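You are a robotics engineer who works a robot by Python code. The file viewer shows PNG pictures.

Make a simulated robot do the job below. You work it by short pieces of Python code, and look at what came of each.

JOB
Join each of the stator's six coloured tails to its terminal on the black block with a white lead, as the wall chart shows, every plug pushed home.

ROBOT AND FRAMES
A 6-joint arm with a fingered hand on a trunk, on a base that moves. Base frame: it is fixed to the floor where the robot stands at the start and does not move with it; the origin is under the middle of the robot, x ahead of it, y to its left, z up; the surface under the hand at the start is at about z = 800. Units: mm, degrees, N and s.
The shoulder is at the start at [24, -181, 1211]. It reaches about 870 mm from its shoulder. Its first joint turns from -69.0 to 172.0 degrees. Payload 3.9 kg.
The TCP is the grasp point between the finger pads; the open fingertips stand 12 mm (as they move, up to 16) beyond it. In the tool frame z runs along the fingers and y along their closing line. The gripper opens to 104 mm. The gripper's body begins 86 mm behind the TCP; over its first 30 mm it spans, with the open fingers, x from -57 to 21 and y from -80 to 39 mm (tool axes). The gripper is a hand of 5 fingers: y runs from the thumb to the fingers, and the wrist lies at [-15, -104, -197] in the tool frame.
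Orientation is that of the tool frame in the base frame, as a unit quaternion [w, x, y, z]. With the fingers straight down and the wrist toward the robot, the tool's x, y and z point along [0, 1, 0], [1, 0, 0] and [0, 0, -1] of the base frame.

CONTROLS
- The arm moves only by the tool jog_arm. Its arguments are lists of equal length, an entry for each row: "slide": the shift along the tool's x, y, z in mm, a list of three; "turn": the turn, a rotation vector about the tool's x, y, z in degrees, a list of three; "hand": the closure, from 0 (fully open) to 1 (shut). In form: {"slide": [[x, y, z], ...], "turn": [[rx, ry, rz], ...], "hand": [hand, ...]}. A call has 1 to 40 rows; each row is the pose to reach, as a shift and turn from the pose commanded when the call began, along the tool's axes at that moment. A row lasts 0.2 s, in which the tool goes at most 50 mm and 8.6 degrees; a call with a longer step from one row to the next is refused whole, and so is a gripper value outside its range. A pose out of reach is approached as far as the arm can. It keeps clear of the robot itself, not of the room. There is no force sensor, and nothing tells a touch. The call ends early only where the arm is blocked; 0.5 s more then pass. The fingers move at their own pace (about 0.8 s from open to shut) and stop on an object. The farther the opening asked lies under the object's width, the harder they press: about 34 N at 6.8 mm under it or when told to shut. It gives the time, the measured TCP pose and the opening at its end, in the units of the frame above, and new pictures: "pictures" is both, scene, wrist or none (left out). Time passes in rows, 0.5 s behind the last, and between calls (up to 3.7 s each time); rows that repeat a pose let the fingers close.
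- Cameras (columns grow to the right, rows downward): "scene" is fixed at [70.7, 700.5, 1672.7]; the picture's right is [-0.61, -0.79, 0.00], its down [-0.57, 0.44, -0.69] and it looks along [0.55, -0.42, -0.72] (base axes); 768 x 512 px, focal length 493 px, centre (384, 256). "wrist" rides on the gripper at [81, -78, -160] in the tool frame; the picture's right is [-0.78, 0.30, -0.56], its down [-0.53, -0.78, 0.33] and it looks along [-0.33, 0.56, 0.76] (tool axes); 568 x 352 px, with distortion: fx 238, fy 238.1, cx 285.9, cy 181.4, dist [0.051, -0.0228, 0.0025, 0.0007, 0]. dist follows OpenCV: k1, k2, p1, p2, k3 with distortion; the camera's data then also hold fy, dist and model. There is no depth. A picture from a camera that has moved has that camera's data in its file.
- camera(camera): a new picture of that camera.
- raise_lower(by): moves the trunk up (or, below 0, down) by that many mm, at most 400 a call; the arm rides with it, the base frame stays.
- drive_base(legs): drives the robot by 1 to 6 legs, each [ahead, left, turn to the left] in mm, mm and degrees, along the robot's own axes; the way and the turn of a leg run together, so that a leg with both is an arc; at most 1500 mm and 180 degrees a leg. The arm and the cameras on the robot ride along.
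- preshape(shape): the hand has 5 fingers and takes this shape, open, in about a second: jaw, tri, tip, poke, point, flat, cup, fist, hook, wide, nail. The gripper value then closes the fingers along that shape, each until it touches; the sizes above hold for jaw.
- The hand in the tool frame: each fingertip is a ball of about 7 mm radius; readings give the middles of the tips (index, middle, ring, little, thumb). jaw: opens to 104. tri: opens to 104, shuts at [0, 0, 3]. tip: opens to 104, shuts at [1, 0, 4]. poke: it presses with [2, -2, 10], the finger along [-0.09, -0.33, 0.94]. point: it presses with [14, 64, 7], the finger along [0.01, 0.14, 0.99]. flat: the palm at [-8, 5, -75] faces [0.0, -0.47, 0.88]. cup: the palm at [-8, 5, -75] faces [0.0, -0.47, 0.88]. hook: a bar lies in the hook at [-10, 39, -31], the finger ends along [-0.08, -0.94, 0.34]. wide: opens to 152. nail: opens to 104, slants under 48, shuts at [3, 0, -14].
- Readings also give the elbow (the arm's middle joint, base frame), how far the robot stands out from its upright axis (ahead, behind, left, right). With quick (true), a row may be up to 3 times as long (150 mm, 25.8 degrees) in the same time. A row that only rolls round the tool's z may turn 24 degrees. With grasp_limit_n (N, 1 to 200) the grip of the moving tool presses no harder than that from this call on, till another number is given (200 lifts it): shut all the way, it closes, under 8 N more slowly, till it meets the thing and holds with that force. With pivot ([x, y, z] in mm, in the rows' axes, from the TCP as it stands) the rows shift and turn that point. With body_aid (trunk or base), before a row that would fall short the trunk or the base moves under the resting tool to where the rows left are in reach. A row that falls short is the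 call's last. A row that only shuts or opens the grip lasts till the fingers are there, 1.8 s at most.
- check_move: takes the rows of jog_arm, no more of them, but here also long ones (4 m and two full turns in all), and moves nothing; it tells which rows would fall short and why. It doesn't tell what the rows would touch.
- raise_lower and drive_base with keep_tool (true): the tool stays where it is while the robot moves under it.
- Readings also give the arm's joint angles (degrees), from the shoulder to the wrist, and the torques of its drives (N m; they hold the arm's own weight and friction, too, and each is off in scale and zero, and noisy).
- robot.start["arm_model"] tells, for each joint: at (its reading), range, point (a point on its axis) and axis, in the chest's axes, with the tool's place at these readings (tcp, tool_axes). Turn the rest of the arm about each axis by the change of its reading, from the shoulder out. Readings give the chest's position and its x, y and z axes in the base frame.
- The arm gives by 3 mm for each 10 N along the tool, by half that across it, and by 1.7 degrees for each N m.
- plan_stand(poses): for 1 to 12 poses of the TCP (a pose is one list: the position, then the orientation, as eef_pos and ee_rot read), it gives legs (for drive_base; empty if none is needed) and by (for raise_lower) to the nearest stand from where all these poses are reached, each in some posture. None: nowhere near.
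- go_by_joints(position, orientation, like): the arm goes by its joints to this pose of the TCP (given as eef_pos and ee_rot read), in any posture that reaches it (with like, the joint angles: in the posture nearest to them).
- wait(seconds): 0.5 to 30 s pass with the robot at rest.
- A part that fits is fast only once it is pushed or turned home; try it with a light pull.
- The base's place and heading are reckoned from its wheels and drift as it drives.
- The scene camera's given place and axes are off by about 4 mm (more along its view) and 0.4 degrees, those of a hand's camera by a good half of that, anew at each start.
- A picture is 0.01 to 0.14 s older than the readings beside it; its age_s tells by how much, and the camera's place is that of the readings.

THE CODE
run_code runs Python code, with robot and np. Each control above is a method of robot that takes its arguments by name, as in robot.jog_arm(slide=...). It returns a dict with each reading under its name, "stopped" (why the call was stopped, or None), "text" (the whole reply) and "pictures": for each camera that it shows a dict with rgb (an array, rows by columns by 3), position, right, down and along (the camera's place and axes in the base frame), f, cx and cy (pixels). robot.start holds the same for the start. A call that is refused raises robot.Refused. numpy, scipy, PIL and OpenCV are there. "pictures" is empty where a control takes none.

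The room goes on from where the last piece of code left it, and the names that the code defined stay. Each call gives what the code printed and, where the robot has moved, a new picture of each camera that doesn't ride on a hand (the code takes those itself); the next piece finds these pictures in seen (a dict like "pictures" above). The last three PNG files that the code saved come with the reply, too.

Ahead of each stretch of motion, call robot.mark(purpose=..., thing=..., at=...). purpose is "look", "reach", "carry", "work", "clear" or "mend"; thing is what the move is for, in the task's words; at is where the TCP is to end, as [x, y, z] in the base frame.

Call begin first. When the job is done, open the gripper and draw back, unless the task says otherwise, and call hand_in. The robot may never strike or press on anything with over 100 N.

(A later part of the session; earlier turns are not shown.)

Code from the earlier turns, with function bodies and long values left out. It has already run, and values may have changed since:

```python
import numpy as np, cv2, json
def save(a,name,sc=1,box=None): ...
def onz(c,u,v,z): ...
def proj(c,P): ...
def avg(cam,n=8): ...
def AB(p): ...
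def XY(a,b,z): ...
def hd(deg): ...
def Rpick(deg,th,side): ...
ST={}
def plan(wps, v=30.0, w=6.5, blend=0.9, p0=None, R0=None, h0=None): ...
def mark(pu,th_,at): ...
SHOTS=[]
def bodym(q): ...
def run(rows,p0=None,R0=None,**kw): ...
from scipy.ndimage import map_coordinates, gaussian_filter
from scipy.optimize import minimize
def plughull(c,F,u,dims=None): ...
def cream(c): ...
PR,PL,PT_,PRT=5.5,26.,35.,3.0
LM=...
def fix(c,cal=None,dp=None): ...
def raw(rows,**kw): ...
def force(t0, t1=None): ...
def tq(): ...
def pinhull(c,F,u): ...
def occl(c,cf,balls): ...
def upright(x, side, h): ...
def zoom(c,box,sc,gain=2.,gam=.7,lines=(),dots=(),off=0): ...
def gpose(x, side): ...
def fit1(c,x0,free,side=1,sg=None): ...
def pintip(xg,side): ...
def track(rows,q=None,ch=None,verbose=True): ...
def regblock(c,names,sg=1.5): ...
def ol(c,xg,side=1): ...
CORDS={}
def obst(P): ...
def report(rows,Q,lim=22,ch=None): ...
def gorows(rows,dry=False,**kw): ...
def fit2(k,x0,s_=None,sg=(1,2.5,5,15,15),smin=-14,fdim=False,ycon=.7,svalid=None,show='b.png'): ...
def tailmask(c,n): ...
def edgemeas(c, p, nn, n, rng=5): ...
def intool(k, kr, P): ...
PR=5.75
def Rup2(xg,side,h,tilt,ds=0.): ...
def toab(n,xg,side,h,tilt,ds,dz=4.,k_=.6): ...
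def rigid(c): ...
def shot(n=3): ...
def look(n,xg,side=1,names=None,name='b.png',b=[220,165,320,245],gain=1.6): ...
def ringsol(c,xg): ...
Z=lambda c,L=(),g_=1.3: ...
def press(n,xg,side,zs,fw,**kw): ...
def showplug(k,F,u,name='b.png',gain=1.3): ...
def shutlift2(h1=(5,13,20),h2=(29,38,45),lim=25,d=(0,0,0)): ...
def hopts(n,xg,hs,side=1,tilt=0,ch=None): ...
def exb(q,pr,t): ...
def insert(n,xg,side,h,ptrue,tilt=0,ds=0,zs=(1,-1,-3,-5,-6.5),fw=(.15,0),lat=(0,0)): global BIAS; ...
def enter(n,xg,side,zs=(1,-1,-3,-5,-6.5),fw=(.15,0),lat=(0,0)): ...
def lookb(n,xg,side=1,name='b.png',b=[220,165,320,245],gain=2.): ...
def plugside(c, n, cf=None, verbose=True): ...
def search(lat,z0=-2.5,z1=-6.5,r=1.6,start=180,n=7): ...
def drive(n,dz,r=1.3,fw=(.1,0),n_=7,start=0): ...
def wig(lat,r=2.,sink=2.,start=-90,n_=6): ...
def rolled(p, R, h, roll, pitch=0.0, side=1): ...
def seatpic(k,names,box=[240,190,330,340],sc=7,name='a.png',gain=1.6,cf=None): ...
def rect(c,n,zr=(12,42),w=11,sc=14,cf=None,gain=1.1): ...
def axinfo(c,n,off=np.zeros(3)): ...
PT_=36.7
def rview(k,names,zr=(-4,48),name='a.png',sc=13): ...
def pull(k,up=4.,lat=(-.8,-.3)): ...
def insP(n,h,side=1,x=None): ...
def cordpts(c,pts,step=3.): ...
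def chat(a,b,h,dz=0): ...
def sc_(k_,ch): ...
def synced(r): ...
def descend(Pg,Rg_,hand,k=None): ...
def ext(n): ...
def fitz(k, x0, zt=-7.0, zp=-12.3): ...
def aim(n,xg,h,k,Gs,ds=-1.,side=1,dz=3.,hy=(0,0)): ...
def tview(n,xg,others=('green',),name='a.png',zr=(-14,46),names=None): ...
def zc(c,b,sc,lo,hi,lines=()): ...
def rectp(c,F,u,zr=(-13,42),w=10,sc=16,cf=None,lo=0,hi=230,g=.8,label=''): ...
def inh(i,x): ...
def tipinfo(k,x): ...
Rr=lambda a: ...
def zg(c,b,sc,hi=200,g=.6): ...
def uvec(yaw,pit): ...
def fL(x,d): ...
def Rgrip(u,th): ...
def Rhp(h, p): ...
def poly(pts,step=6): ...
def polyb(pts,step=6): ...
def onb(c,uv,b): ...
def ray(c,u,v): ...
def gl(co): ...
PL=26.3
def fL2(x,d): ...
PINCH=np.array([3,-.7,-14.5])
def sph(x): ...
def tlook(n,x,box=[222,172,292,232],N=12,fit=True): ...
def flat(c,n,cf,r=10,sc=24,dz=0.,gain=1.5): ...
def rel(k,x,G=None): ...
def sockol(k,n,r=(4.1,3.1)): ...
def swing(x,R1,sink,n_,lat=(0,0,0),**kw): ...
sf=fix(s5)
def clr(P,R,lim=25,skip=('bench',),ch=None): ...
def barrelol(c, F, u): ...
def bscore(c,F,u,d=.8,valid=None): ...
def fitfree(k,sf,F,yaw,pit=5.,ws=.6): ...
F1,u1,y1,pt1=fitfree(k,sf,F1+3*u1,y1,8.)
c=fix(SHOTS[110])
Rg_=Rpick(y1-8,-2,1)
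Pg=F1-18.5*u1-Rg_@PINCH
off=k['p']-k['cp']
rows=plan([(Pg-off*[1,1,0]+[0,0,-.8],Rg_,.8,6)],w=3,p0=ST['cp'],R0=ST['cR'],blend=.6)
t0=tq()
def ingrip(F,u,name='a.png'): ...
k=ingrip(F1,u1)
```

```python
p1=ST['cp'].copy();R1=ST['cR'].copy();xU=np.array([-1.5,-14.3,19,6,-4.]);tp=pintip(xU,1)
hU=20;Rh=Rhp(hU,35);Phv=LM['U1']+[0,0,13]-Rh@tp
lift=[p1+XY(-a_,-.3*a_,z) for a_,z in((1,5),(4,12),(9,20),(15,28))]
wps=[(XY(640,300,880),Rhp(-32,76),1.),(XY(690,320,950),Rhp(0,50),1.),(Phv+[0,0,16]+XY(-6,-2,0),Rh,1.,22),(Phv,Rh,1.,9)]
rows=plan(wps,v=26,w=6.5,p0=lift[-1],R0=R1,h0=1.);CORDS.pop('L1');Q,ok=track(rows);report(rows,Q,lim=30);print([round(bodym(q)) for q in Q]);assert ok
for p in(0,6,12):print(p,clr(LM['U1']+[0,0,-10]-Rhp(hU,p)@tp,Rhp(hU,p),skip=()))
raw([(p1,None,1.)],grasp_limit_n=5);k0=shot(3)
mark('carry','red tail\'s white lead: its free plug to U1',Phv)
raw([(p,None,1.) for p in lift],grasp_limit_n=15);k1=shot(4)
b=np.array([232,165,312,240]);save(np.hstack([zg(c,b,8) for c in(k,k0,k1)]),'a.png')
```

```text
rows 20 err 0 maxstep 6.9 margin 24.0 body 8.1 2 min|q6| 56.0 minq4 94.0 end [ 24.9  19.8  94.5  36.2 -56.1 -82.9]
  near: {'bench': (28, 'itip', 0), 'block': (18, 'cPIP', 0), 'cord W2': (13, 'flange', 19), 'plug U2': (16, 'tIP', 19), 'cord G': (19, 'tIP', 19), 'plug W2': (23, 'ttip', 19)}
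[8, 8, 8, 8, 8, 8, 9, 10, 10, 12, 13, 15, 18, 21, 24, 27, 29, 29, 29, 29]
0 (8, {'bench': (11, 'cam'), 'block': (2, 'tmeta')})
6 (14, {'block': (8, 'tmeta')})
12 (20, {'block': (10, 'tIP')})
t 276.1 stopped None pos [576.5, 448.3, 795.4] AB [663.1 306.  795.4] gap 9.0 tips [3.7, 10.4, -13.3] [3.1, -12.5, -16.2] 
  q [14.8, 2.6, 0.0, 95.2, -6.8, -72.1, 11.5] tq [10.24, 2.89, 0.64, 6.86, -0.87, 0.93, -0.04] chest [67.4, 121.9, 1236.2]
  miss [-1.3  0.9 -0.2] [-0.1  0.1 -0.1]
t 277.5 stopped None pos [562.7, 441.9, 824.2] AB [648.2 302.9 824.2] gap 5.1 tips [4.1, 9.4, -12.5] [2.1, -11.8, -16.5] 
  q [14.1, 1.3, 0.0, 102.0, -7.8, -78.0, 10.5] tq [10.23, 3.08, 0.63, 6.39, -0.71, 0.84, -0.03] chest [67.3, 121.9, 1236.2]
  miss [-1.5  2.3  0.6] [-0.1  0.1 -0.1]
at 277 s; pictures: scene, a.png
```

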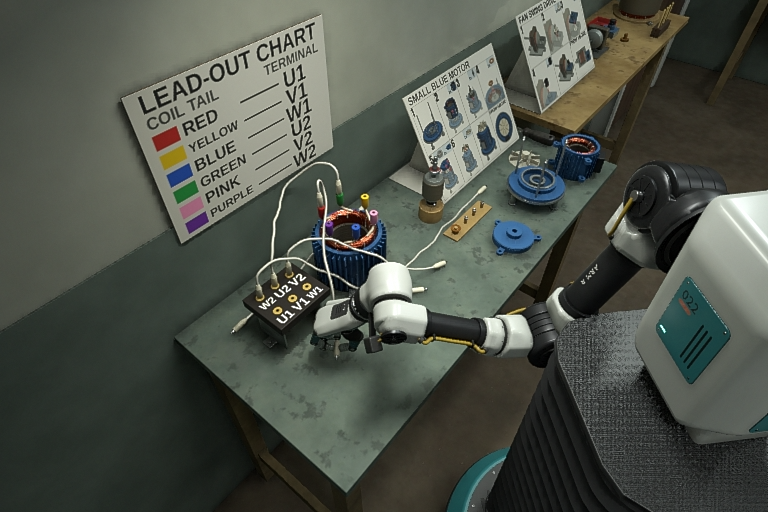

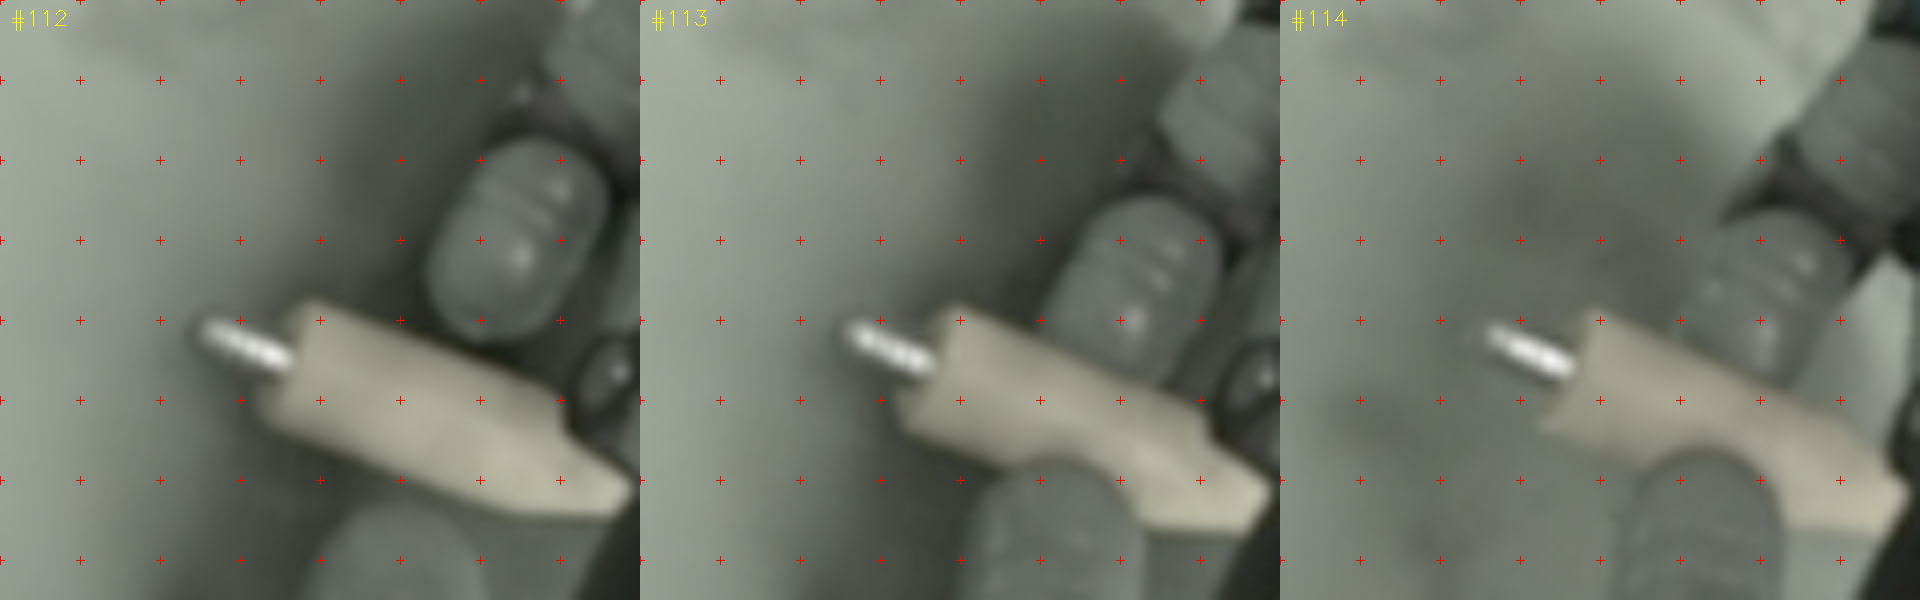

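```python
run(rows,ST['cp'],ST['cR']);ST['t0']=tq()
def blook(n,x,names=('U1','V1','W1'),box=[217,167,297,237],N=12,fit=True,sg=(.7,3,1.5,12,4)):
    k=shot(N);d=regblock(k,list(names));kr=fix(k,dp=np.r_[d,0,0,0]);k['kr']=kr;k['Gs']=intool(k,kr,LM[n]);axinfo(k,n,k['Gs']-LM[n])
    x2=x
    if fit:x2,sc=fit1(k,x,[0,2,4],sg=np.array(sg));print(x2)
    rel(k,x2)
    save(np.hstack([zoom(k,box,12,gain=1.6),zoom(k,box,12,gain=1.6,lines=ol(k,x2,1)+sockol(k,n))]),'a.png');save(rect(k,n,zr=(-10,44),w=14,sc=14,cf=kr,gain=1.4),'b.png');return k,x2
k,xU=blook('U1',np.array([-1.5,-14.,17.,6,-4.]),sg=(1.5,3,3,12,10))
s5=avg('scene',6)
save(np.vstack([np.hstack([flat(k,n,k['kr'],r=12,sc=20) for n in('U1','V1','W1')]),zoom(s5,[215,200,395,340],8,gain=1.1)[:700,:1440]]),'c.png')
```

```text
t 281.6 stopped None pos [685.4, 526.0, 933.5] AB [786.8 357.  933.5] gap 5.1 tips [4.1, 9.4, -12.5] [2.1, -11.8, -16.5] 
  q [24.6, 19.3, 0.0, 95.4, 35.4, -56.3, -82.4] tq [12.05, 6.25, 0.5, 6.41, -0.25, 1.25, -0.05] chest [69.1, 121.6, 1237.3]
  miss [-1.2  1.9  1. ] [ 0.2  0.2 -0.2]
camera shift (a,b,z) [0.58, -2.17, 0.1] corr 0.919 ['U1', 'V1', 'W1']
# 115 axis at x=3 [  3.   -3.6 -31. ] tips [4.1, 9.4, -12.5] [2.1, -11.8, -16.5] pinch h 49.0 rigid-cmd [-0.8  2.2  1.4]
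[ -0.2 -14.   17.6   6.   -5.2]
tip-lip ray,left,z [ 2.4  0.3 14.1] slope 0.35 | if on the lip: ray 59.7 left 0.4
at 282 s; pictures: scene, a.png, b.png, c.png
```

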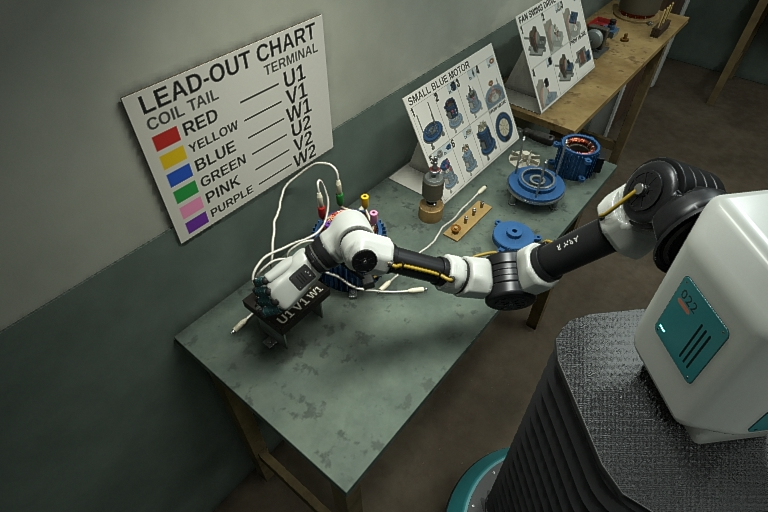

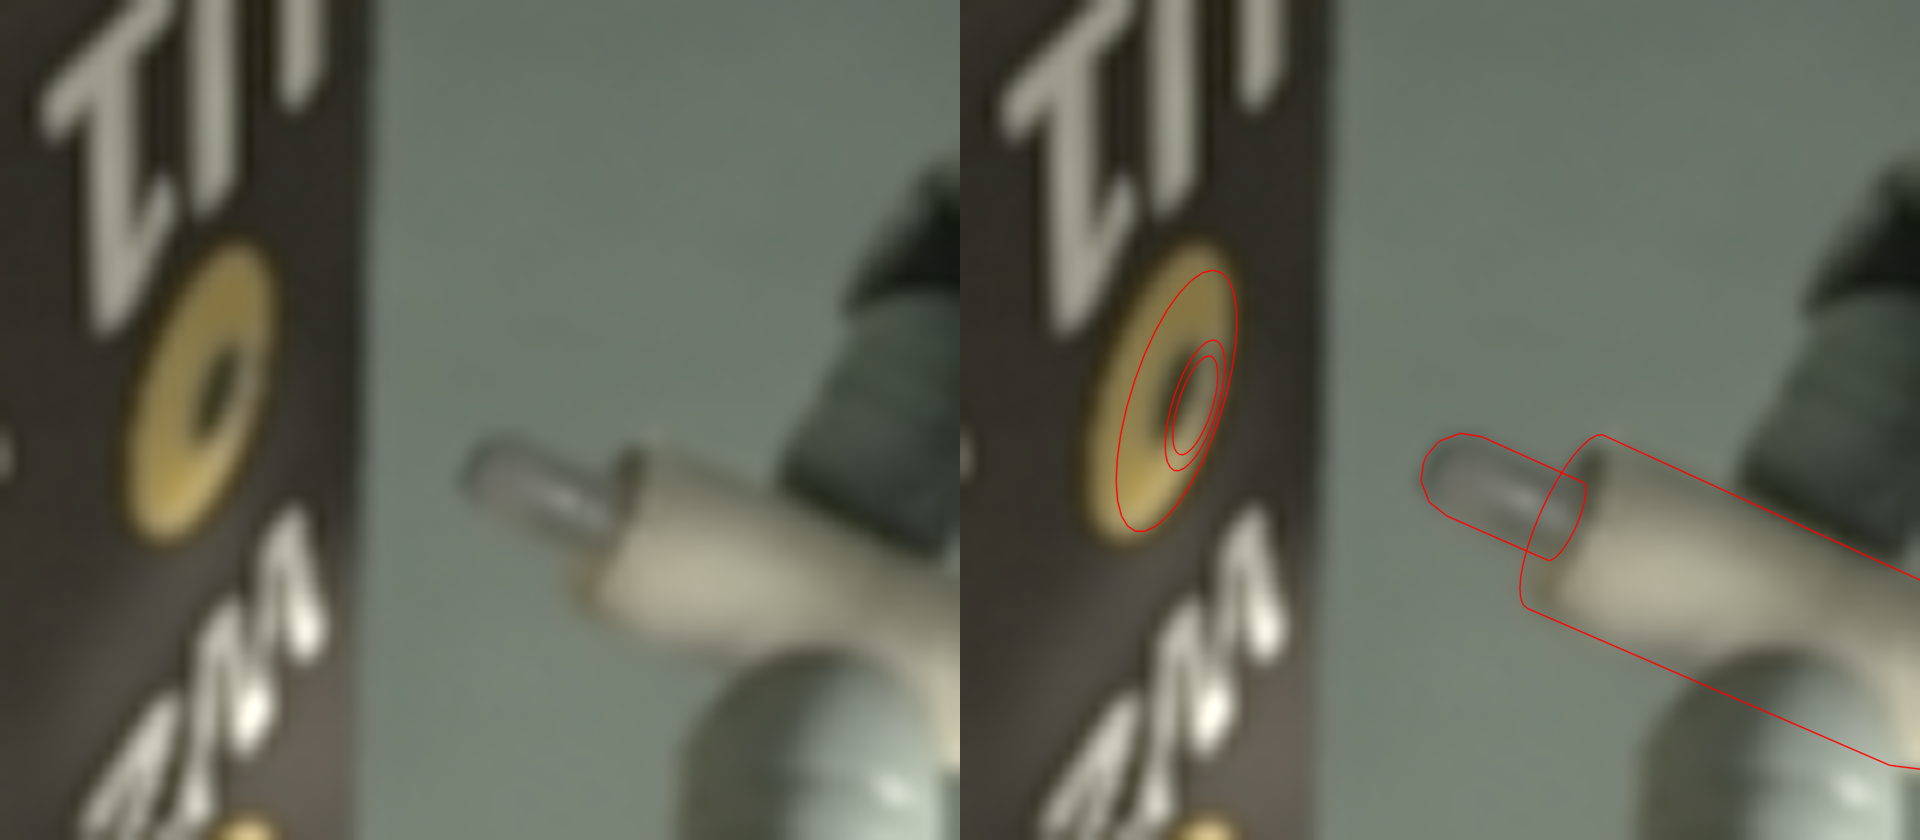

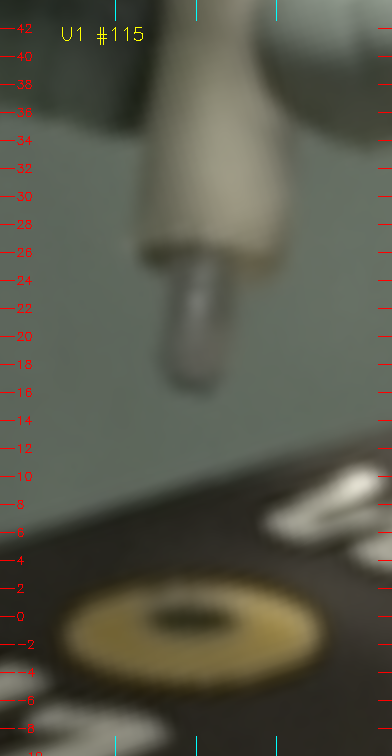

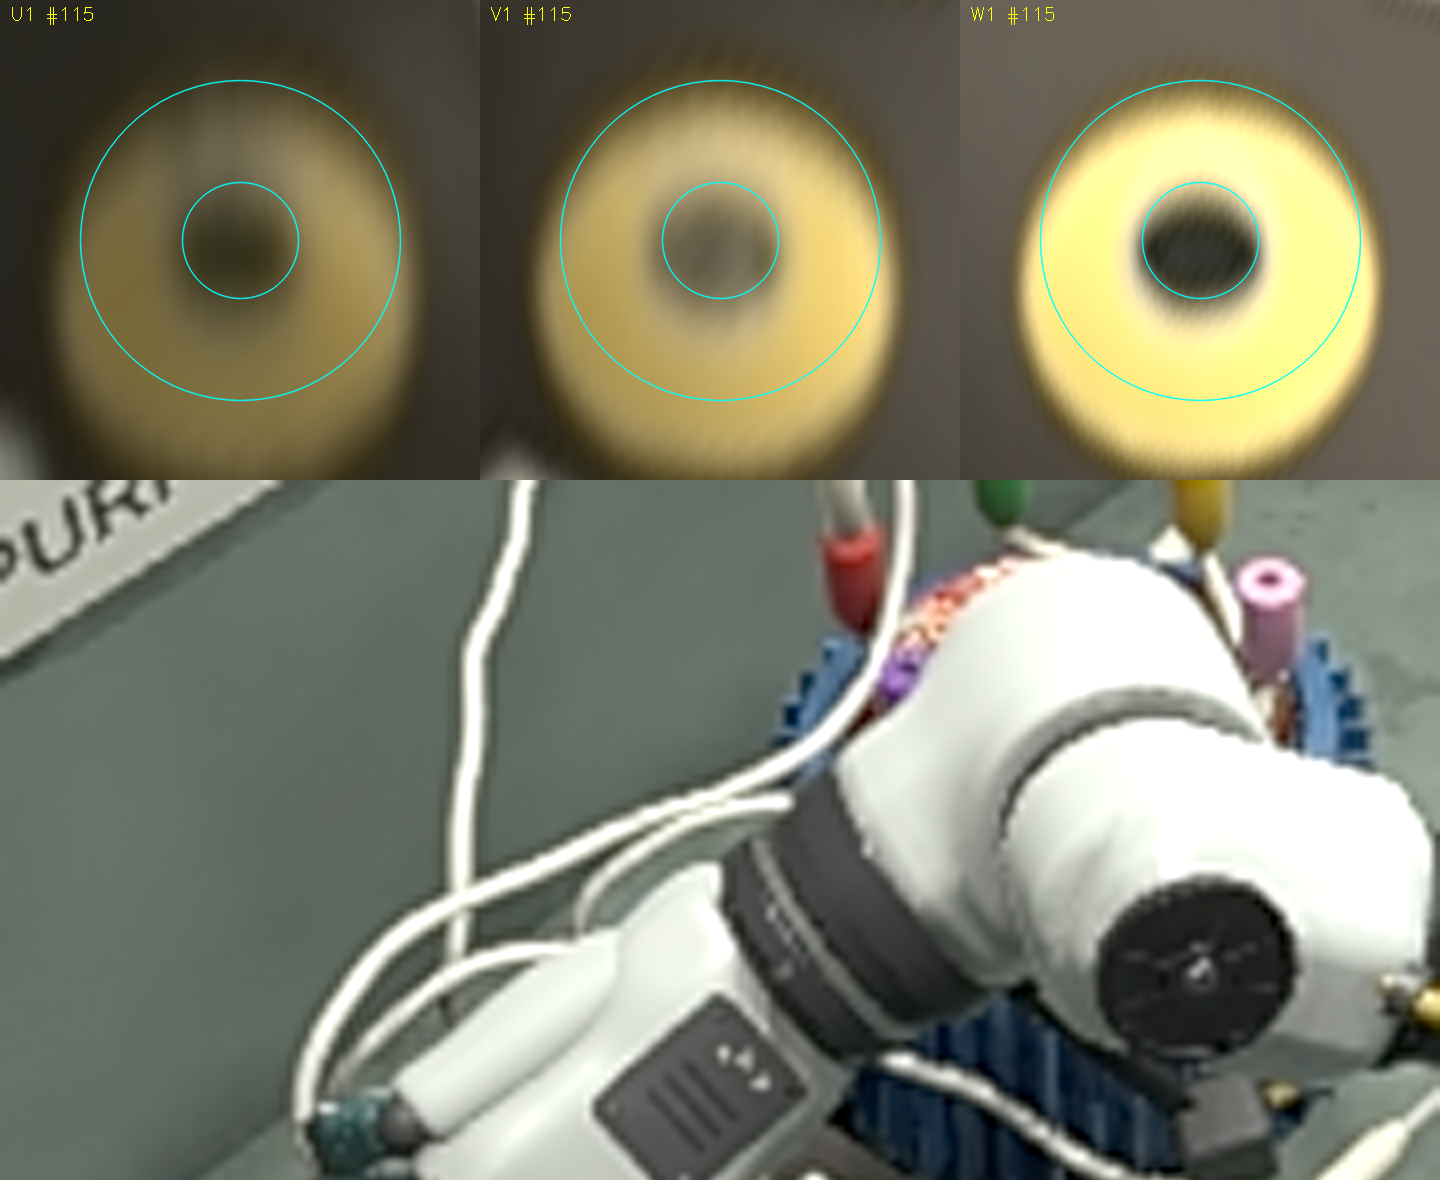

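```python
ZR=-.1
for x0 in([-.5,-14,17.6,3,-6],[-.5,-13,17.6,12,-2]):y=fit2(k,x0,sg=(1.5,1.,5,30,15),show='b.png')
rel(k,y[:5]);rel(k,xU);print(pintip(xU,1))
save(np.hstack([inh(i,xU) for i in(113,114,115,100,67)]),'a.png')
```

```text
fit [-0.76, -14.54, 17.54, 6.03, -5.29, -0.0, -0.0, 0.0, 5.75, 9.6, 2.6] sd [0.5, 1.1, 0.6, 2.6, 1.5] cost 31.6 tip [ 29.9  -3.3 -11.7]
fit [-0.55, -14.0, 17.28, 6.26, -5.08, 0.0, -0.0, 0.0, 5.75, 9.6, 2.6] sd [0.6, 1.3, 0.6, 2.6, 1.5] cost 31.7 tip [ 29.6  -2.9 -11.1]
tip-lip ray,left,z [ 2.5 -0.1 15.5] slope 0.36 | if on the lip: ray 65.7 left -0.1
tip-lip ray,left,z [ 2.4  0.3 15.3] slope 0.36 | if on the lip: ray 64.5 left 0.4
[ 29.9  -2.7 -11.2]
at 282 s; pictures: b.png, a.png
```

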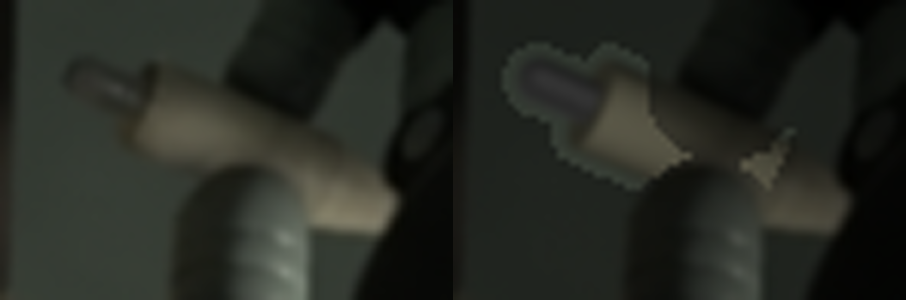

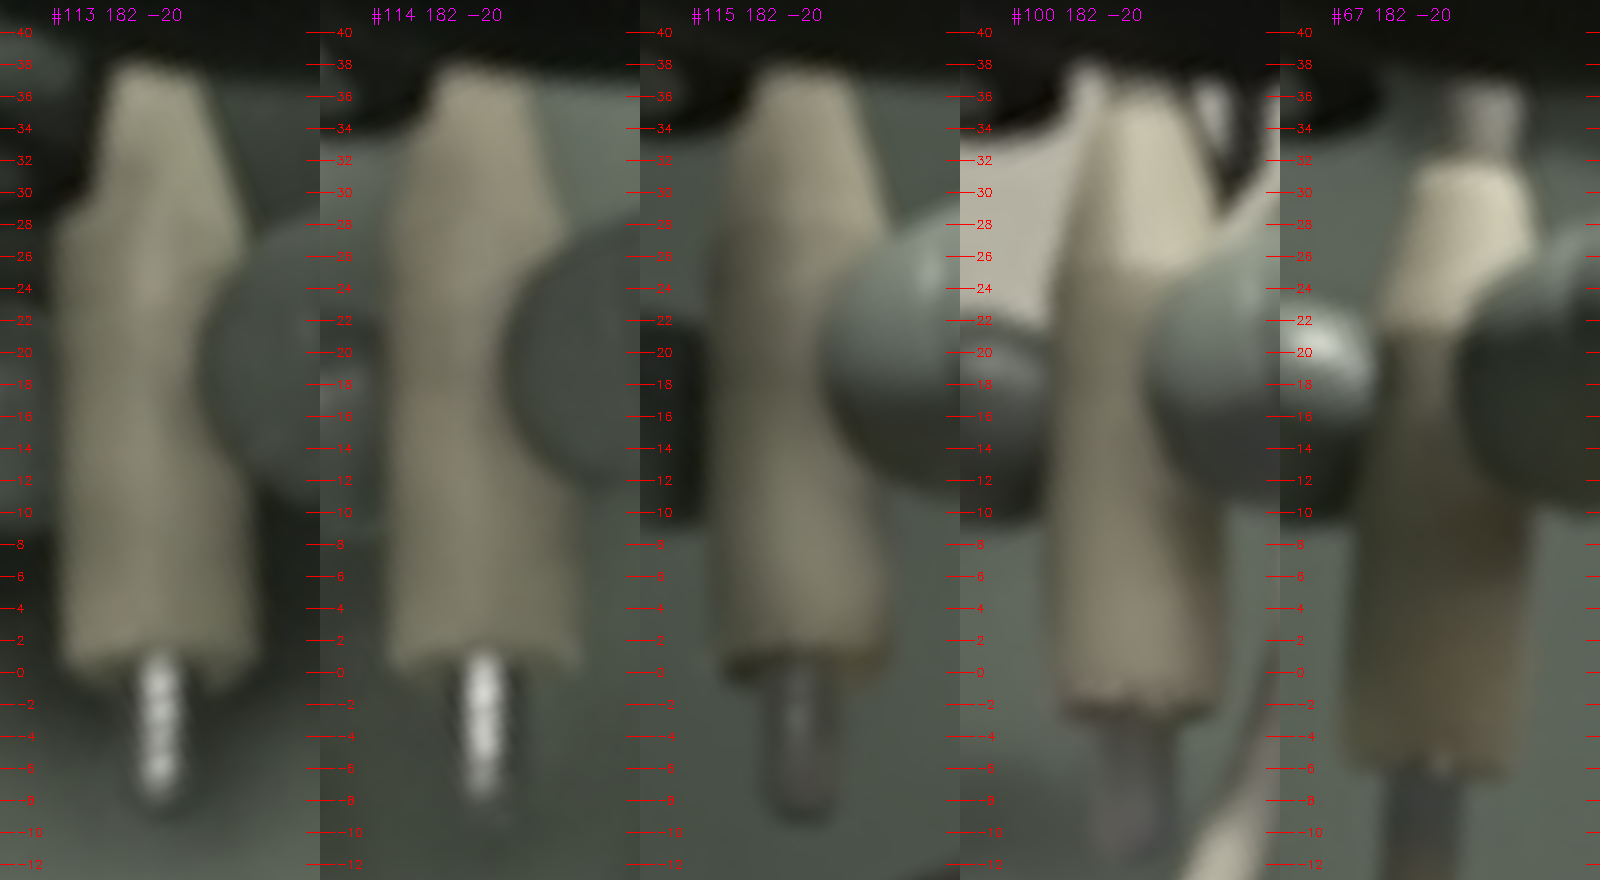

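```python
rv_,lv_,e=rel(k,xU)
mark('work','red tail\'s white lead: push its plug into U1',ST['cp']+[0,0,-26])
def lower(e,rv_,lv_,extra=2.6,add=(0,0)):
    p0=ST['cp'].copy();dl=(-e[0]+add[0])*rv_+(-e[1]+add[1])*lv_;Z=e[2]+extra;n_=max(4,int(round(Z/3))+1)
    raw([(p0+dl*min(1,2.2*(i+1)/n_)+[0,0,-Z*(1-(1-(i+1)/n_)**1.5)*min(1,.55+.45*i/1.)],None,1.) for i in range(n_)]);print(force(ST['t0']))
lower(e,rv_,lv_,add=(-.2,0))
k,x2=blook('U1',xU)
```

```text
tip-lip ray,left,z [ 2.4  0.3 15.3] slope 0.36 | if on the lip: ray 64.5 left 0.4
t 283.3 stopped None pos [683.5, 523.1, 918.1] AB [784.3 354.6 918.1] gap 5.3 tips [3.2, 7.9, -14.0] [3.2, -13.1, -14.9] 
  q [23.2, 19.1, 0.0, 94.4, 35.9, -53.9, -83.7] tq [10.52, 5.06, 0.56, 5.34, 0.02, 0.37, 0.11] chest [68.8, 121.3, 1237.3]
  miss [-2.   1.4  3.5] [ 0.3  0.  -0. ]
[2.9 1.  2.2]
camera shift (a,b,z) [0.54, -2.39, -1.04] corr 0.812 ['U1', 'V1']
# 116 axis at x=3 [  3.   -1.8 -27. ] tips [3.2, 7.9, -14.0] [3.2, -13.1, -14.9] pinch h 29.6 rigid-cmd [-1.5  1.8  3.4]
[ -0.9 -14.   19.5   6.   -2.1]
tip-lip ray,left,z [-1.9  1.  -3.6] slope 0.25 | if on the lip: ray -15.9 left 0.9
at 283 s; pictures: scene, a.png, b.png
```

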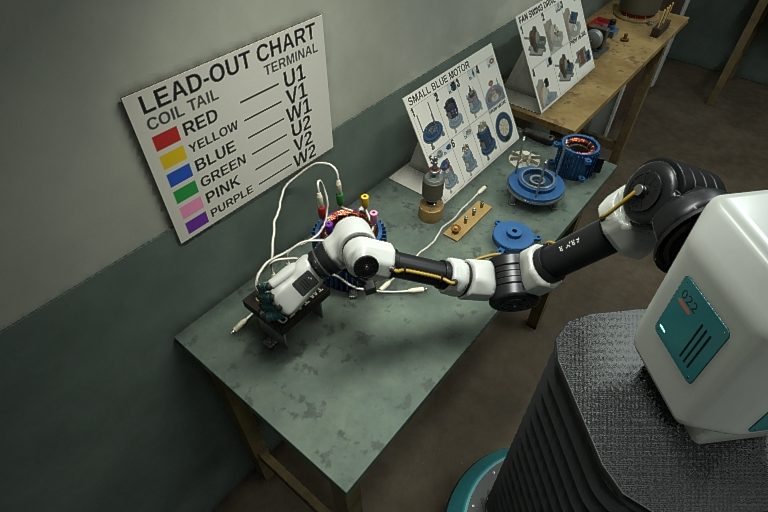

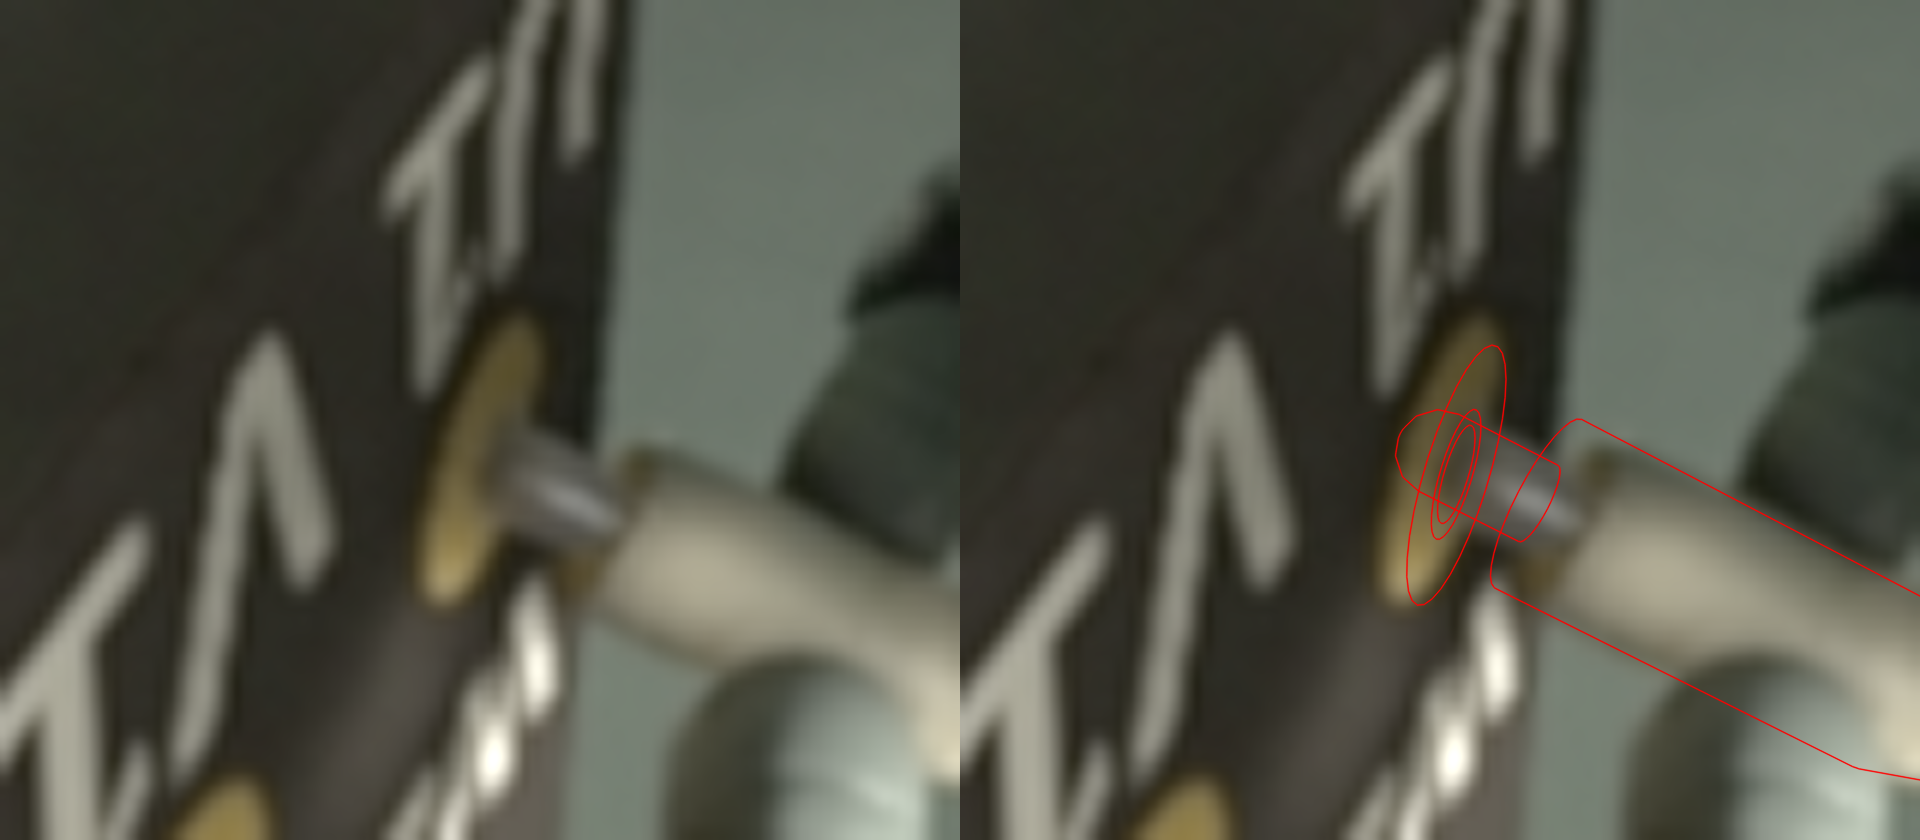

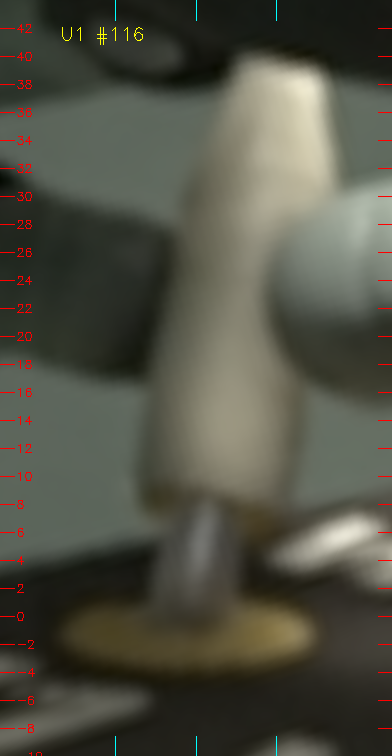

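```python
def Rup3(h,p,sk):
    x=np.array([0,0,0,p,sk]);return upright(gpose(x,1),1,h)
def upswing(k,x,h,p,sk,pinch=(-.8,-13.3),sink=4.5,n_=10,**kw):
    R1=Rup3(h,p,sk);c_=sph(x);Tw=k['p']+k['R']@c_;Rt=R1@ST['cR'].T@k['R']
    pin_w=Tw+Rt@(np.array([3,pinch[0],pinch[1]])-c_);lat=(k['Gs']-pin_w)*[1,1,0];print('lateral',AB(lat))
    swing(x,R1,sink,n_,lat=lat,**kw);print(force(ST['t0']))
rel(k,xU)
upswing(k,xU,hU,10,-3)
def blook0(n,x,N=10,names=None):
    k=shot(N);k['kr']=fix(k,dp=np.r_[DB,0,0,0]);k['Gs']=intool(k,k['kr'],LM[n]);axinfo(k,n,k['Gs']-LM[n]);rel(k,x)
    save(np.hstack([rect(k,m,zr=(-6,46),w=14,sc=14,cf=k['kr'],gain=1.4) for m in(names or [n])]),'b.png');return k
DB=XY(.55,-2.3,-.5)
k=blook0('U1',xU,names=['U1','W2','U2'])
```

```text
tip-lip ray,left,z [-1.2  0.  -1.8] slope 0.25 | if on the lip: ray -8.6 left 0.0
lateral [-1.2 -0.1 -0. ]
rows 10 err 0 maxstep 3.9 margin 40.0 body 21.0 9 min|q6| 24.0 minq4 94.0 end [  12.1   16.9   96.2   40.   -23.9 -103.5]
  near: {'block': (8, 'tIP', 9), 'cord W2': (11, 'flange', 0)}
t 285.8 stopped None pos [676.1, 515.4, 922.2] AB [775.3 348.7 922.2] gap 5.2 tips [3.2, 7.9, -14.0] [3.2, -13.1, -14.9] 
  q [12.0, 17.0, 0.0, 97.2, 39.4, -24.5, -102.7] tq [6.43, 5.18, 0.64, 3.92, -0.02, -0.06, 0.12] chest [68.4, 120.6, 1236.7]
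  miss [-1.5  0.3  2.9] [ 0.1 -0.1  0.2]
[6.3 5.6 4.7]
# 117 axis at x=3 [  3.    0.4 -13.7] tips [3.2, 7.9, -14.0] [3.2, -13.1, -14.9] pinch h 21.2 rigid-cmd [-0.8  0.7  3.3]
tip-lip ray,left,z [-2.4 -0.6 -5.8] slope -0.19 | if on the lip: ray 30.7 left -0.7
at 286 s; pictures: scene, b.png
```

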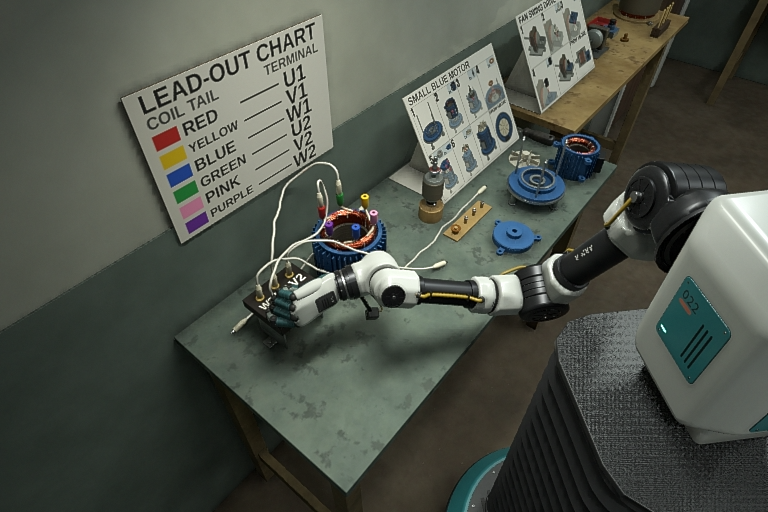

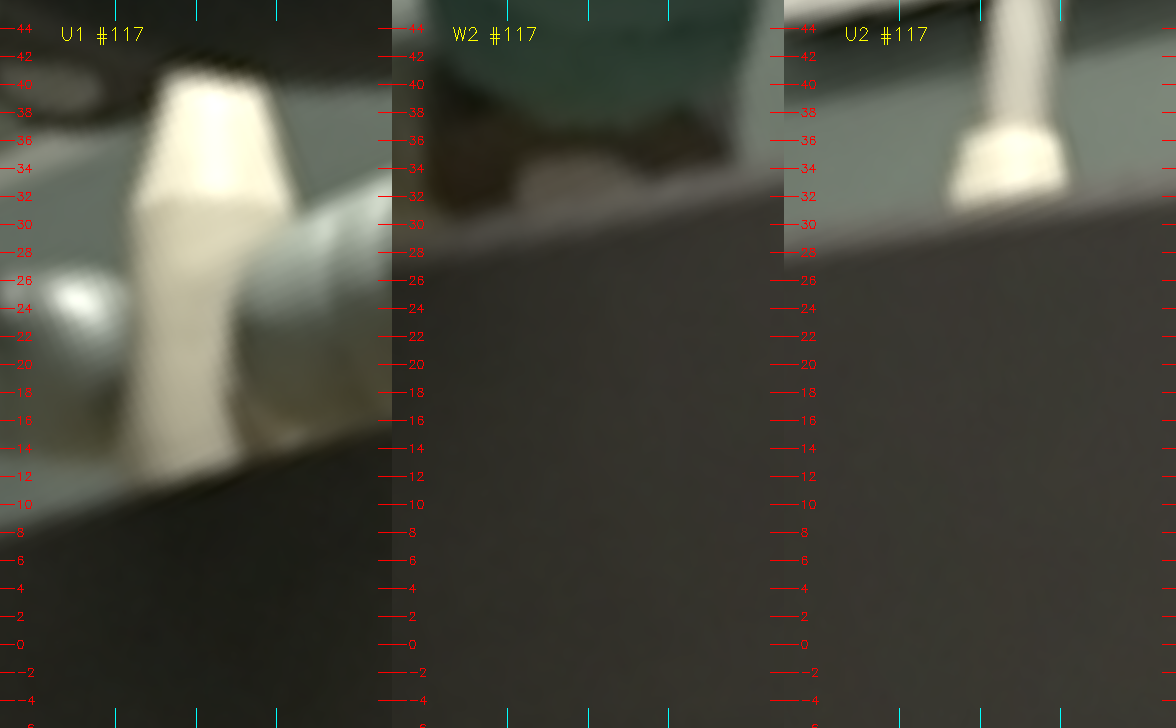

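```python
p0=ST['cp'].copy();fd=-.12*hd(hU)-.06*hd(hU+90)
raw([(p0+[0,0,-z]+fd*z,None,1.) for z in(1.5,4,7,9.5,11)],grasp_limit_n=28);print(force(ST['t0']))
k=blook0('U1',xU,names=['U1','W2','U2'])
```

```text
t 287.2 stopped None pos [673.8, 516.3, 917.8] AB [773.3 350.1 917.8] gap 4.4 tips [3.7, 9.0, -12.8] [-0.4, -11.4, -16.1] 
  q [11.7, 16.7, 0.0, 96.6, 40.7, -23.3, -104.3] tq [1.3, 4.79, 0.89, -0.11, 0.2, -1.77, 0.35] chest [66.6, 120.2, 1236.9]
  miss [-3.1  2.5  9.5] [ 0.6 -0.2  0.2]
[ 7.   7.6 12.5]
# 118 axis at x=3 [  3.   -1.3 -11.6] tips [3.7, 9.0, -12.8] [-0.4, -11.4, -16.1] pinch h 16.3 rigid-cmd [-2.3  2.7  9.9]
tip-lip ray,left,z [ -3.4   1.9 -10.3] slope -0.22 | if on the lip: ray 52.5 left 2.5
at 287 s; pictures: scene, b.png
```

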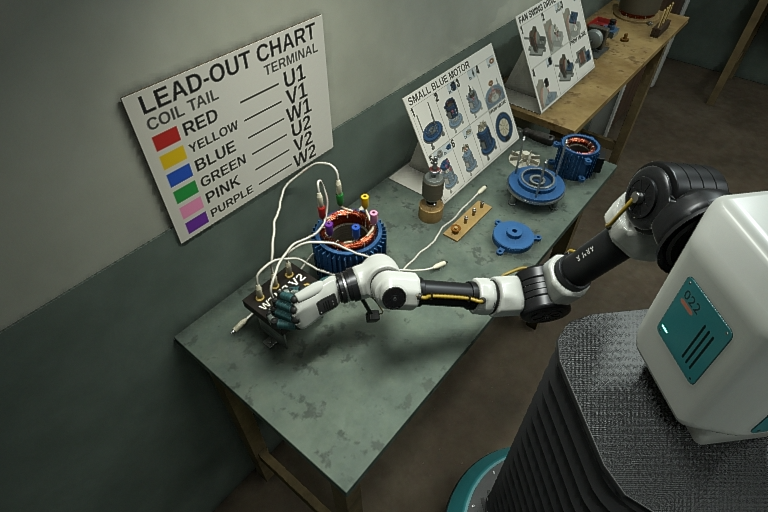

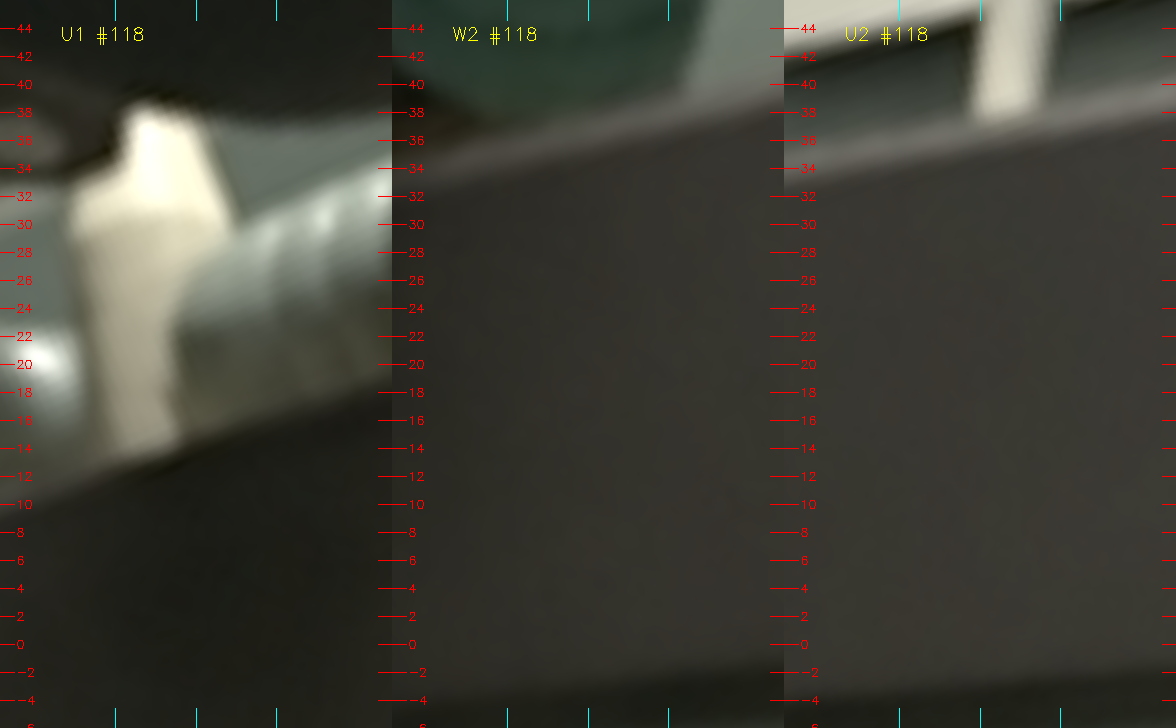

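```python
rv_,lv_,e=rel(k,xU);p0=ST['cp'].copy()
raw([(p0-lv_*l+rv_*r+[0,0,-z],None,1.) for l,r,z in((1.2,.2,.3),(2.4,.5,.8),(3.4,.7,1.3),(3.8,.8,1.8))]);print(force(ST['t0']))
k=blook0('U1',xU,names=['U1','U2'])
```

```text
tip-lip ray,left,z [ -3.4   1.9 -10.3] slope -0.22 | if on the lip: ray 52.5 left 2.5
t 288.2 stopped None pos [675.2, 514.7, 916.4] AB [774.3 348.3 916.4] gap 4.5 tips [3.7, 9.0, -12.8] [1.7, -11.2, -16.0] 
  q [11.6, 17.2, 0.0, 96.3, 41.7, -23.0, -104.8] tq [2.5, 5.8, 0.54, 0.43, -0.26, -0.9, 0.24] chest [66.8, 120.8, 1237.7]
  miss [-5.3  2.2  9.9] [ 0.5 -0.1  0.3]
[ 4.7  9.4 10.2]
# 119 axis at x=3 [  3.    0.7 -12.6] tips [3.7, 9.0, -12.8] [1.7, -11.2, -16.0] pinch h 14.7 rigid-cmd [-4.   3.3  9.9]
tip-lip ray,left,z [ -3.4  -0.3 -12.1] slope -0.23 | if on the lip: ray 62.9 left -0.4
at 288 s; pictures: scene, b.png
```

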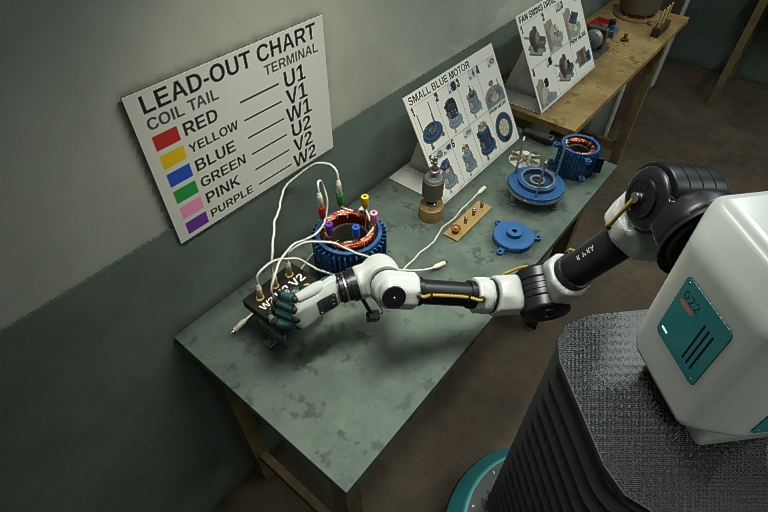

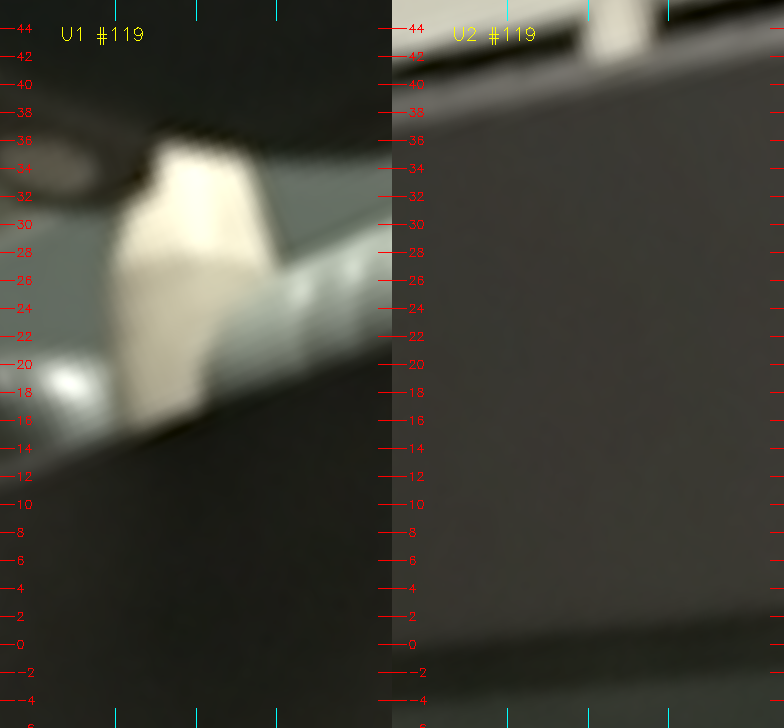

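```python
p0=ST['cp'].copy()
raw([(p0+[0,0,-2],None,1.)]);kA=blook0('U1',xU,N=6)
pull(kA,5.,lat=(.8,-.9))
kB=blook0('U1',xU,N=6)
save(np.hstack([rect(c,'U1',zr=(6,44),w=12,sc=16,cf=c['kr'],gain=1.2) for c in(k,kA,kB)]),'b.png')
```

```text
t 288.7 stopped None pos [675.4, 514.7, 916.2] AB [774.5 348.2 916.2] gap 4.9 tips [3.7, 9.0, -12.8] [1.7, -11.2, -16.0] 
  q [11.7, 17.2, 0.0, 96.0, 42.0, -22.9, -105.1] tq [2.08, 6.65, 0.63, -0.72, -0.22, -1.28, 0.21] chest [66.4, 120.4, 1237.8]
  miss [-5.1  2.2 11.7] [ 0.7 -0.1  0.2]
# 120 axis at x=3 [  3.    0.9 -12.8] tips [3.7, 9.0, -12.8] [1.7, -11.2, -16.0] pinch h 14.7 rigid-cmd [-3.7  3.2 11.8]
tip-lip ray,left,z [ -3.2  -0.5 -12.2] slope -0.24 | if on the lip: ray 62.9 left -0.7
t 289.7 stopped None pos [675.5, 514.1, 918.9] AB [774.4 347.6 918.9] gap 4.7 tips [3.7, 9.0, -12.8] [3.8, -11.5, -16.0] 
  q [11.5, 17.0, 0.0, 97.4, 39.2, -24.5, -102.6] tq [12.47, 7.24, 0.58, 10.02, -0.62, 2.2, 0.01] chest [69.2, 122.0, 1236.9]
  miss [-1.6  0.1 -2.4] [-0.2  0.   0.2]
F [ 9.6  8.5 -7.5]
# 121 axis at x=3 [  3.    1.7 -12. ] tips [3.7, 9.0, -12.8] [3.8, -11.5, -16.0] pinch h 17.3 rigid-cmd [-1.2 -0.1 -2.4]
tip-lip ray,left,z [-4.6 -1.  -9.4] slope -0.2 | if on the lip: ray 51.1 left -1.3
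at 290 s; pictures: scene, b.png
```

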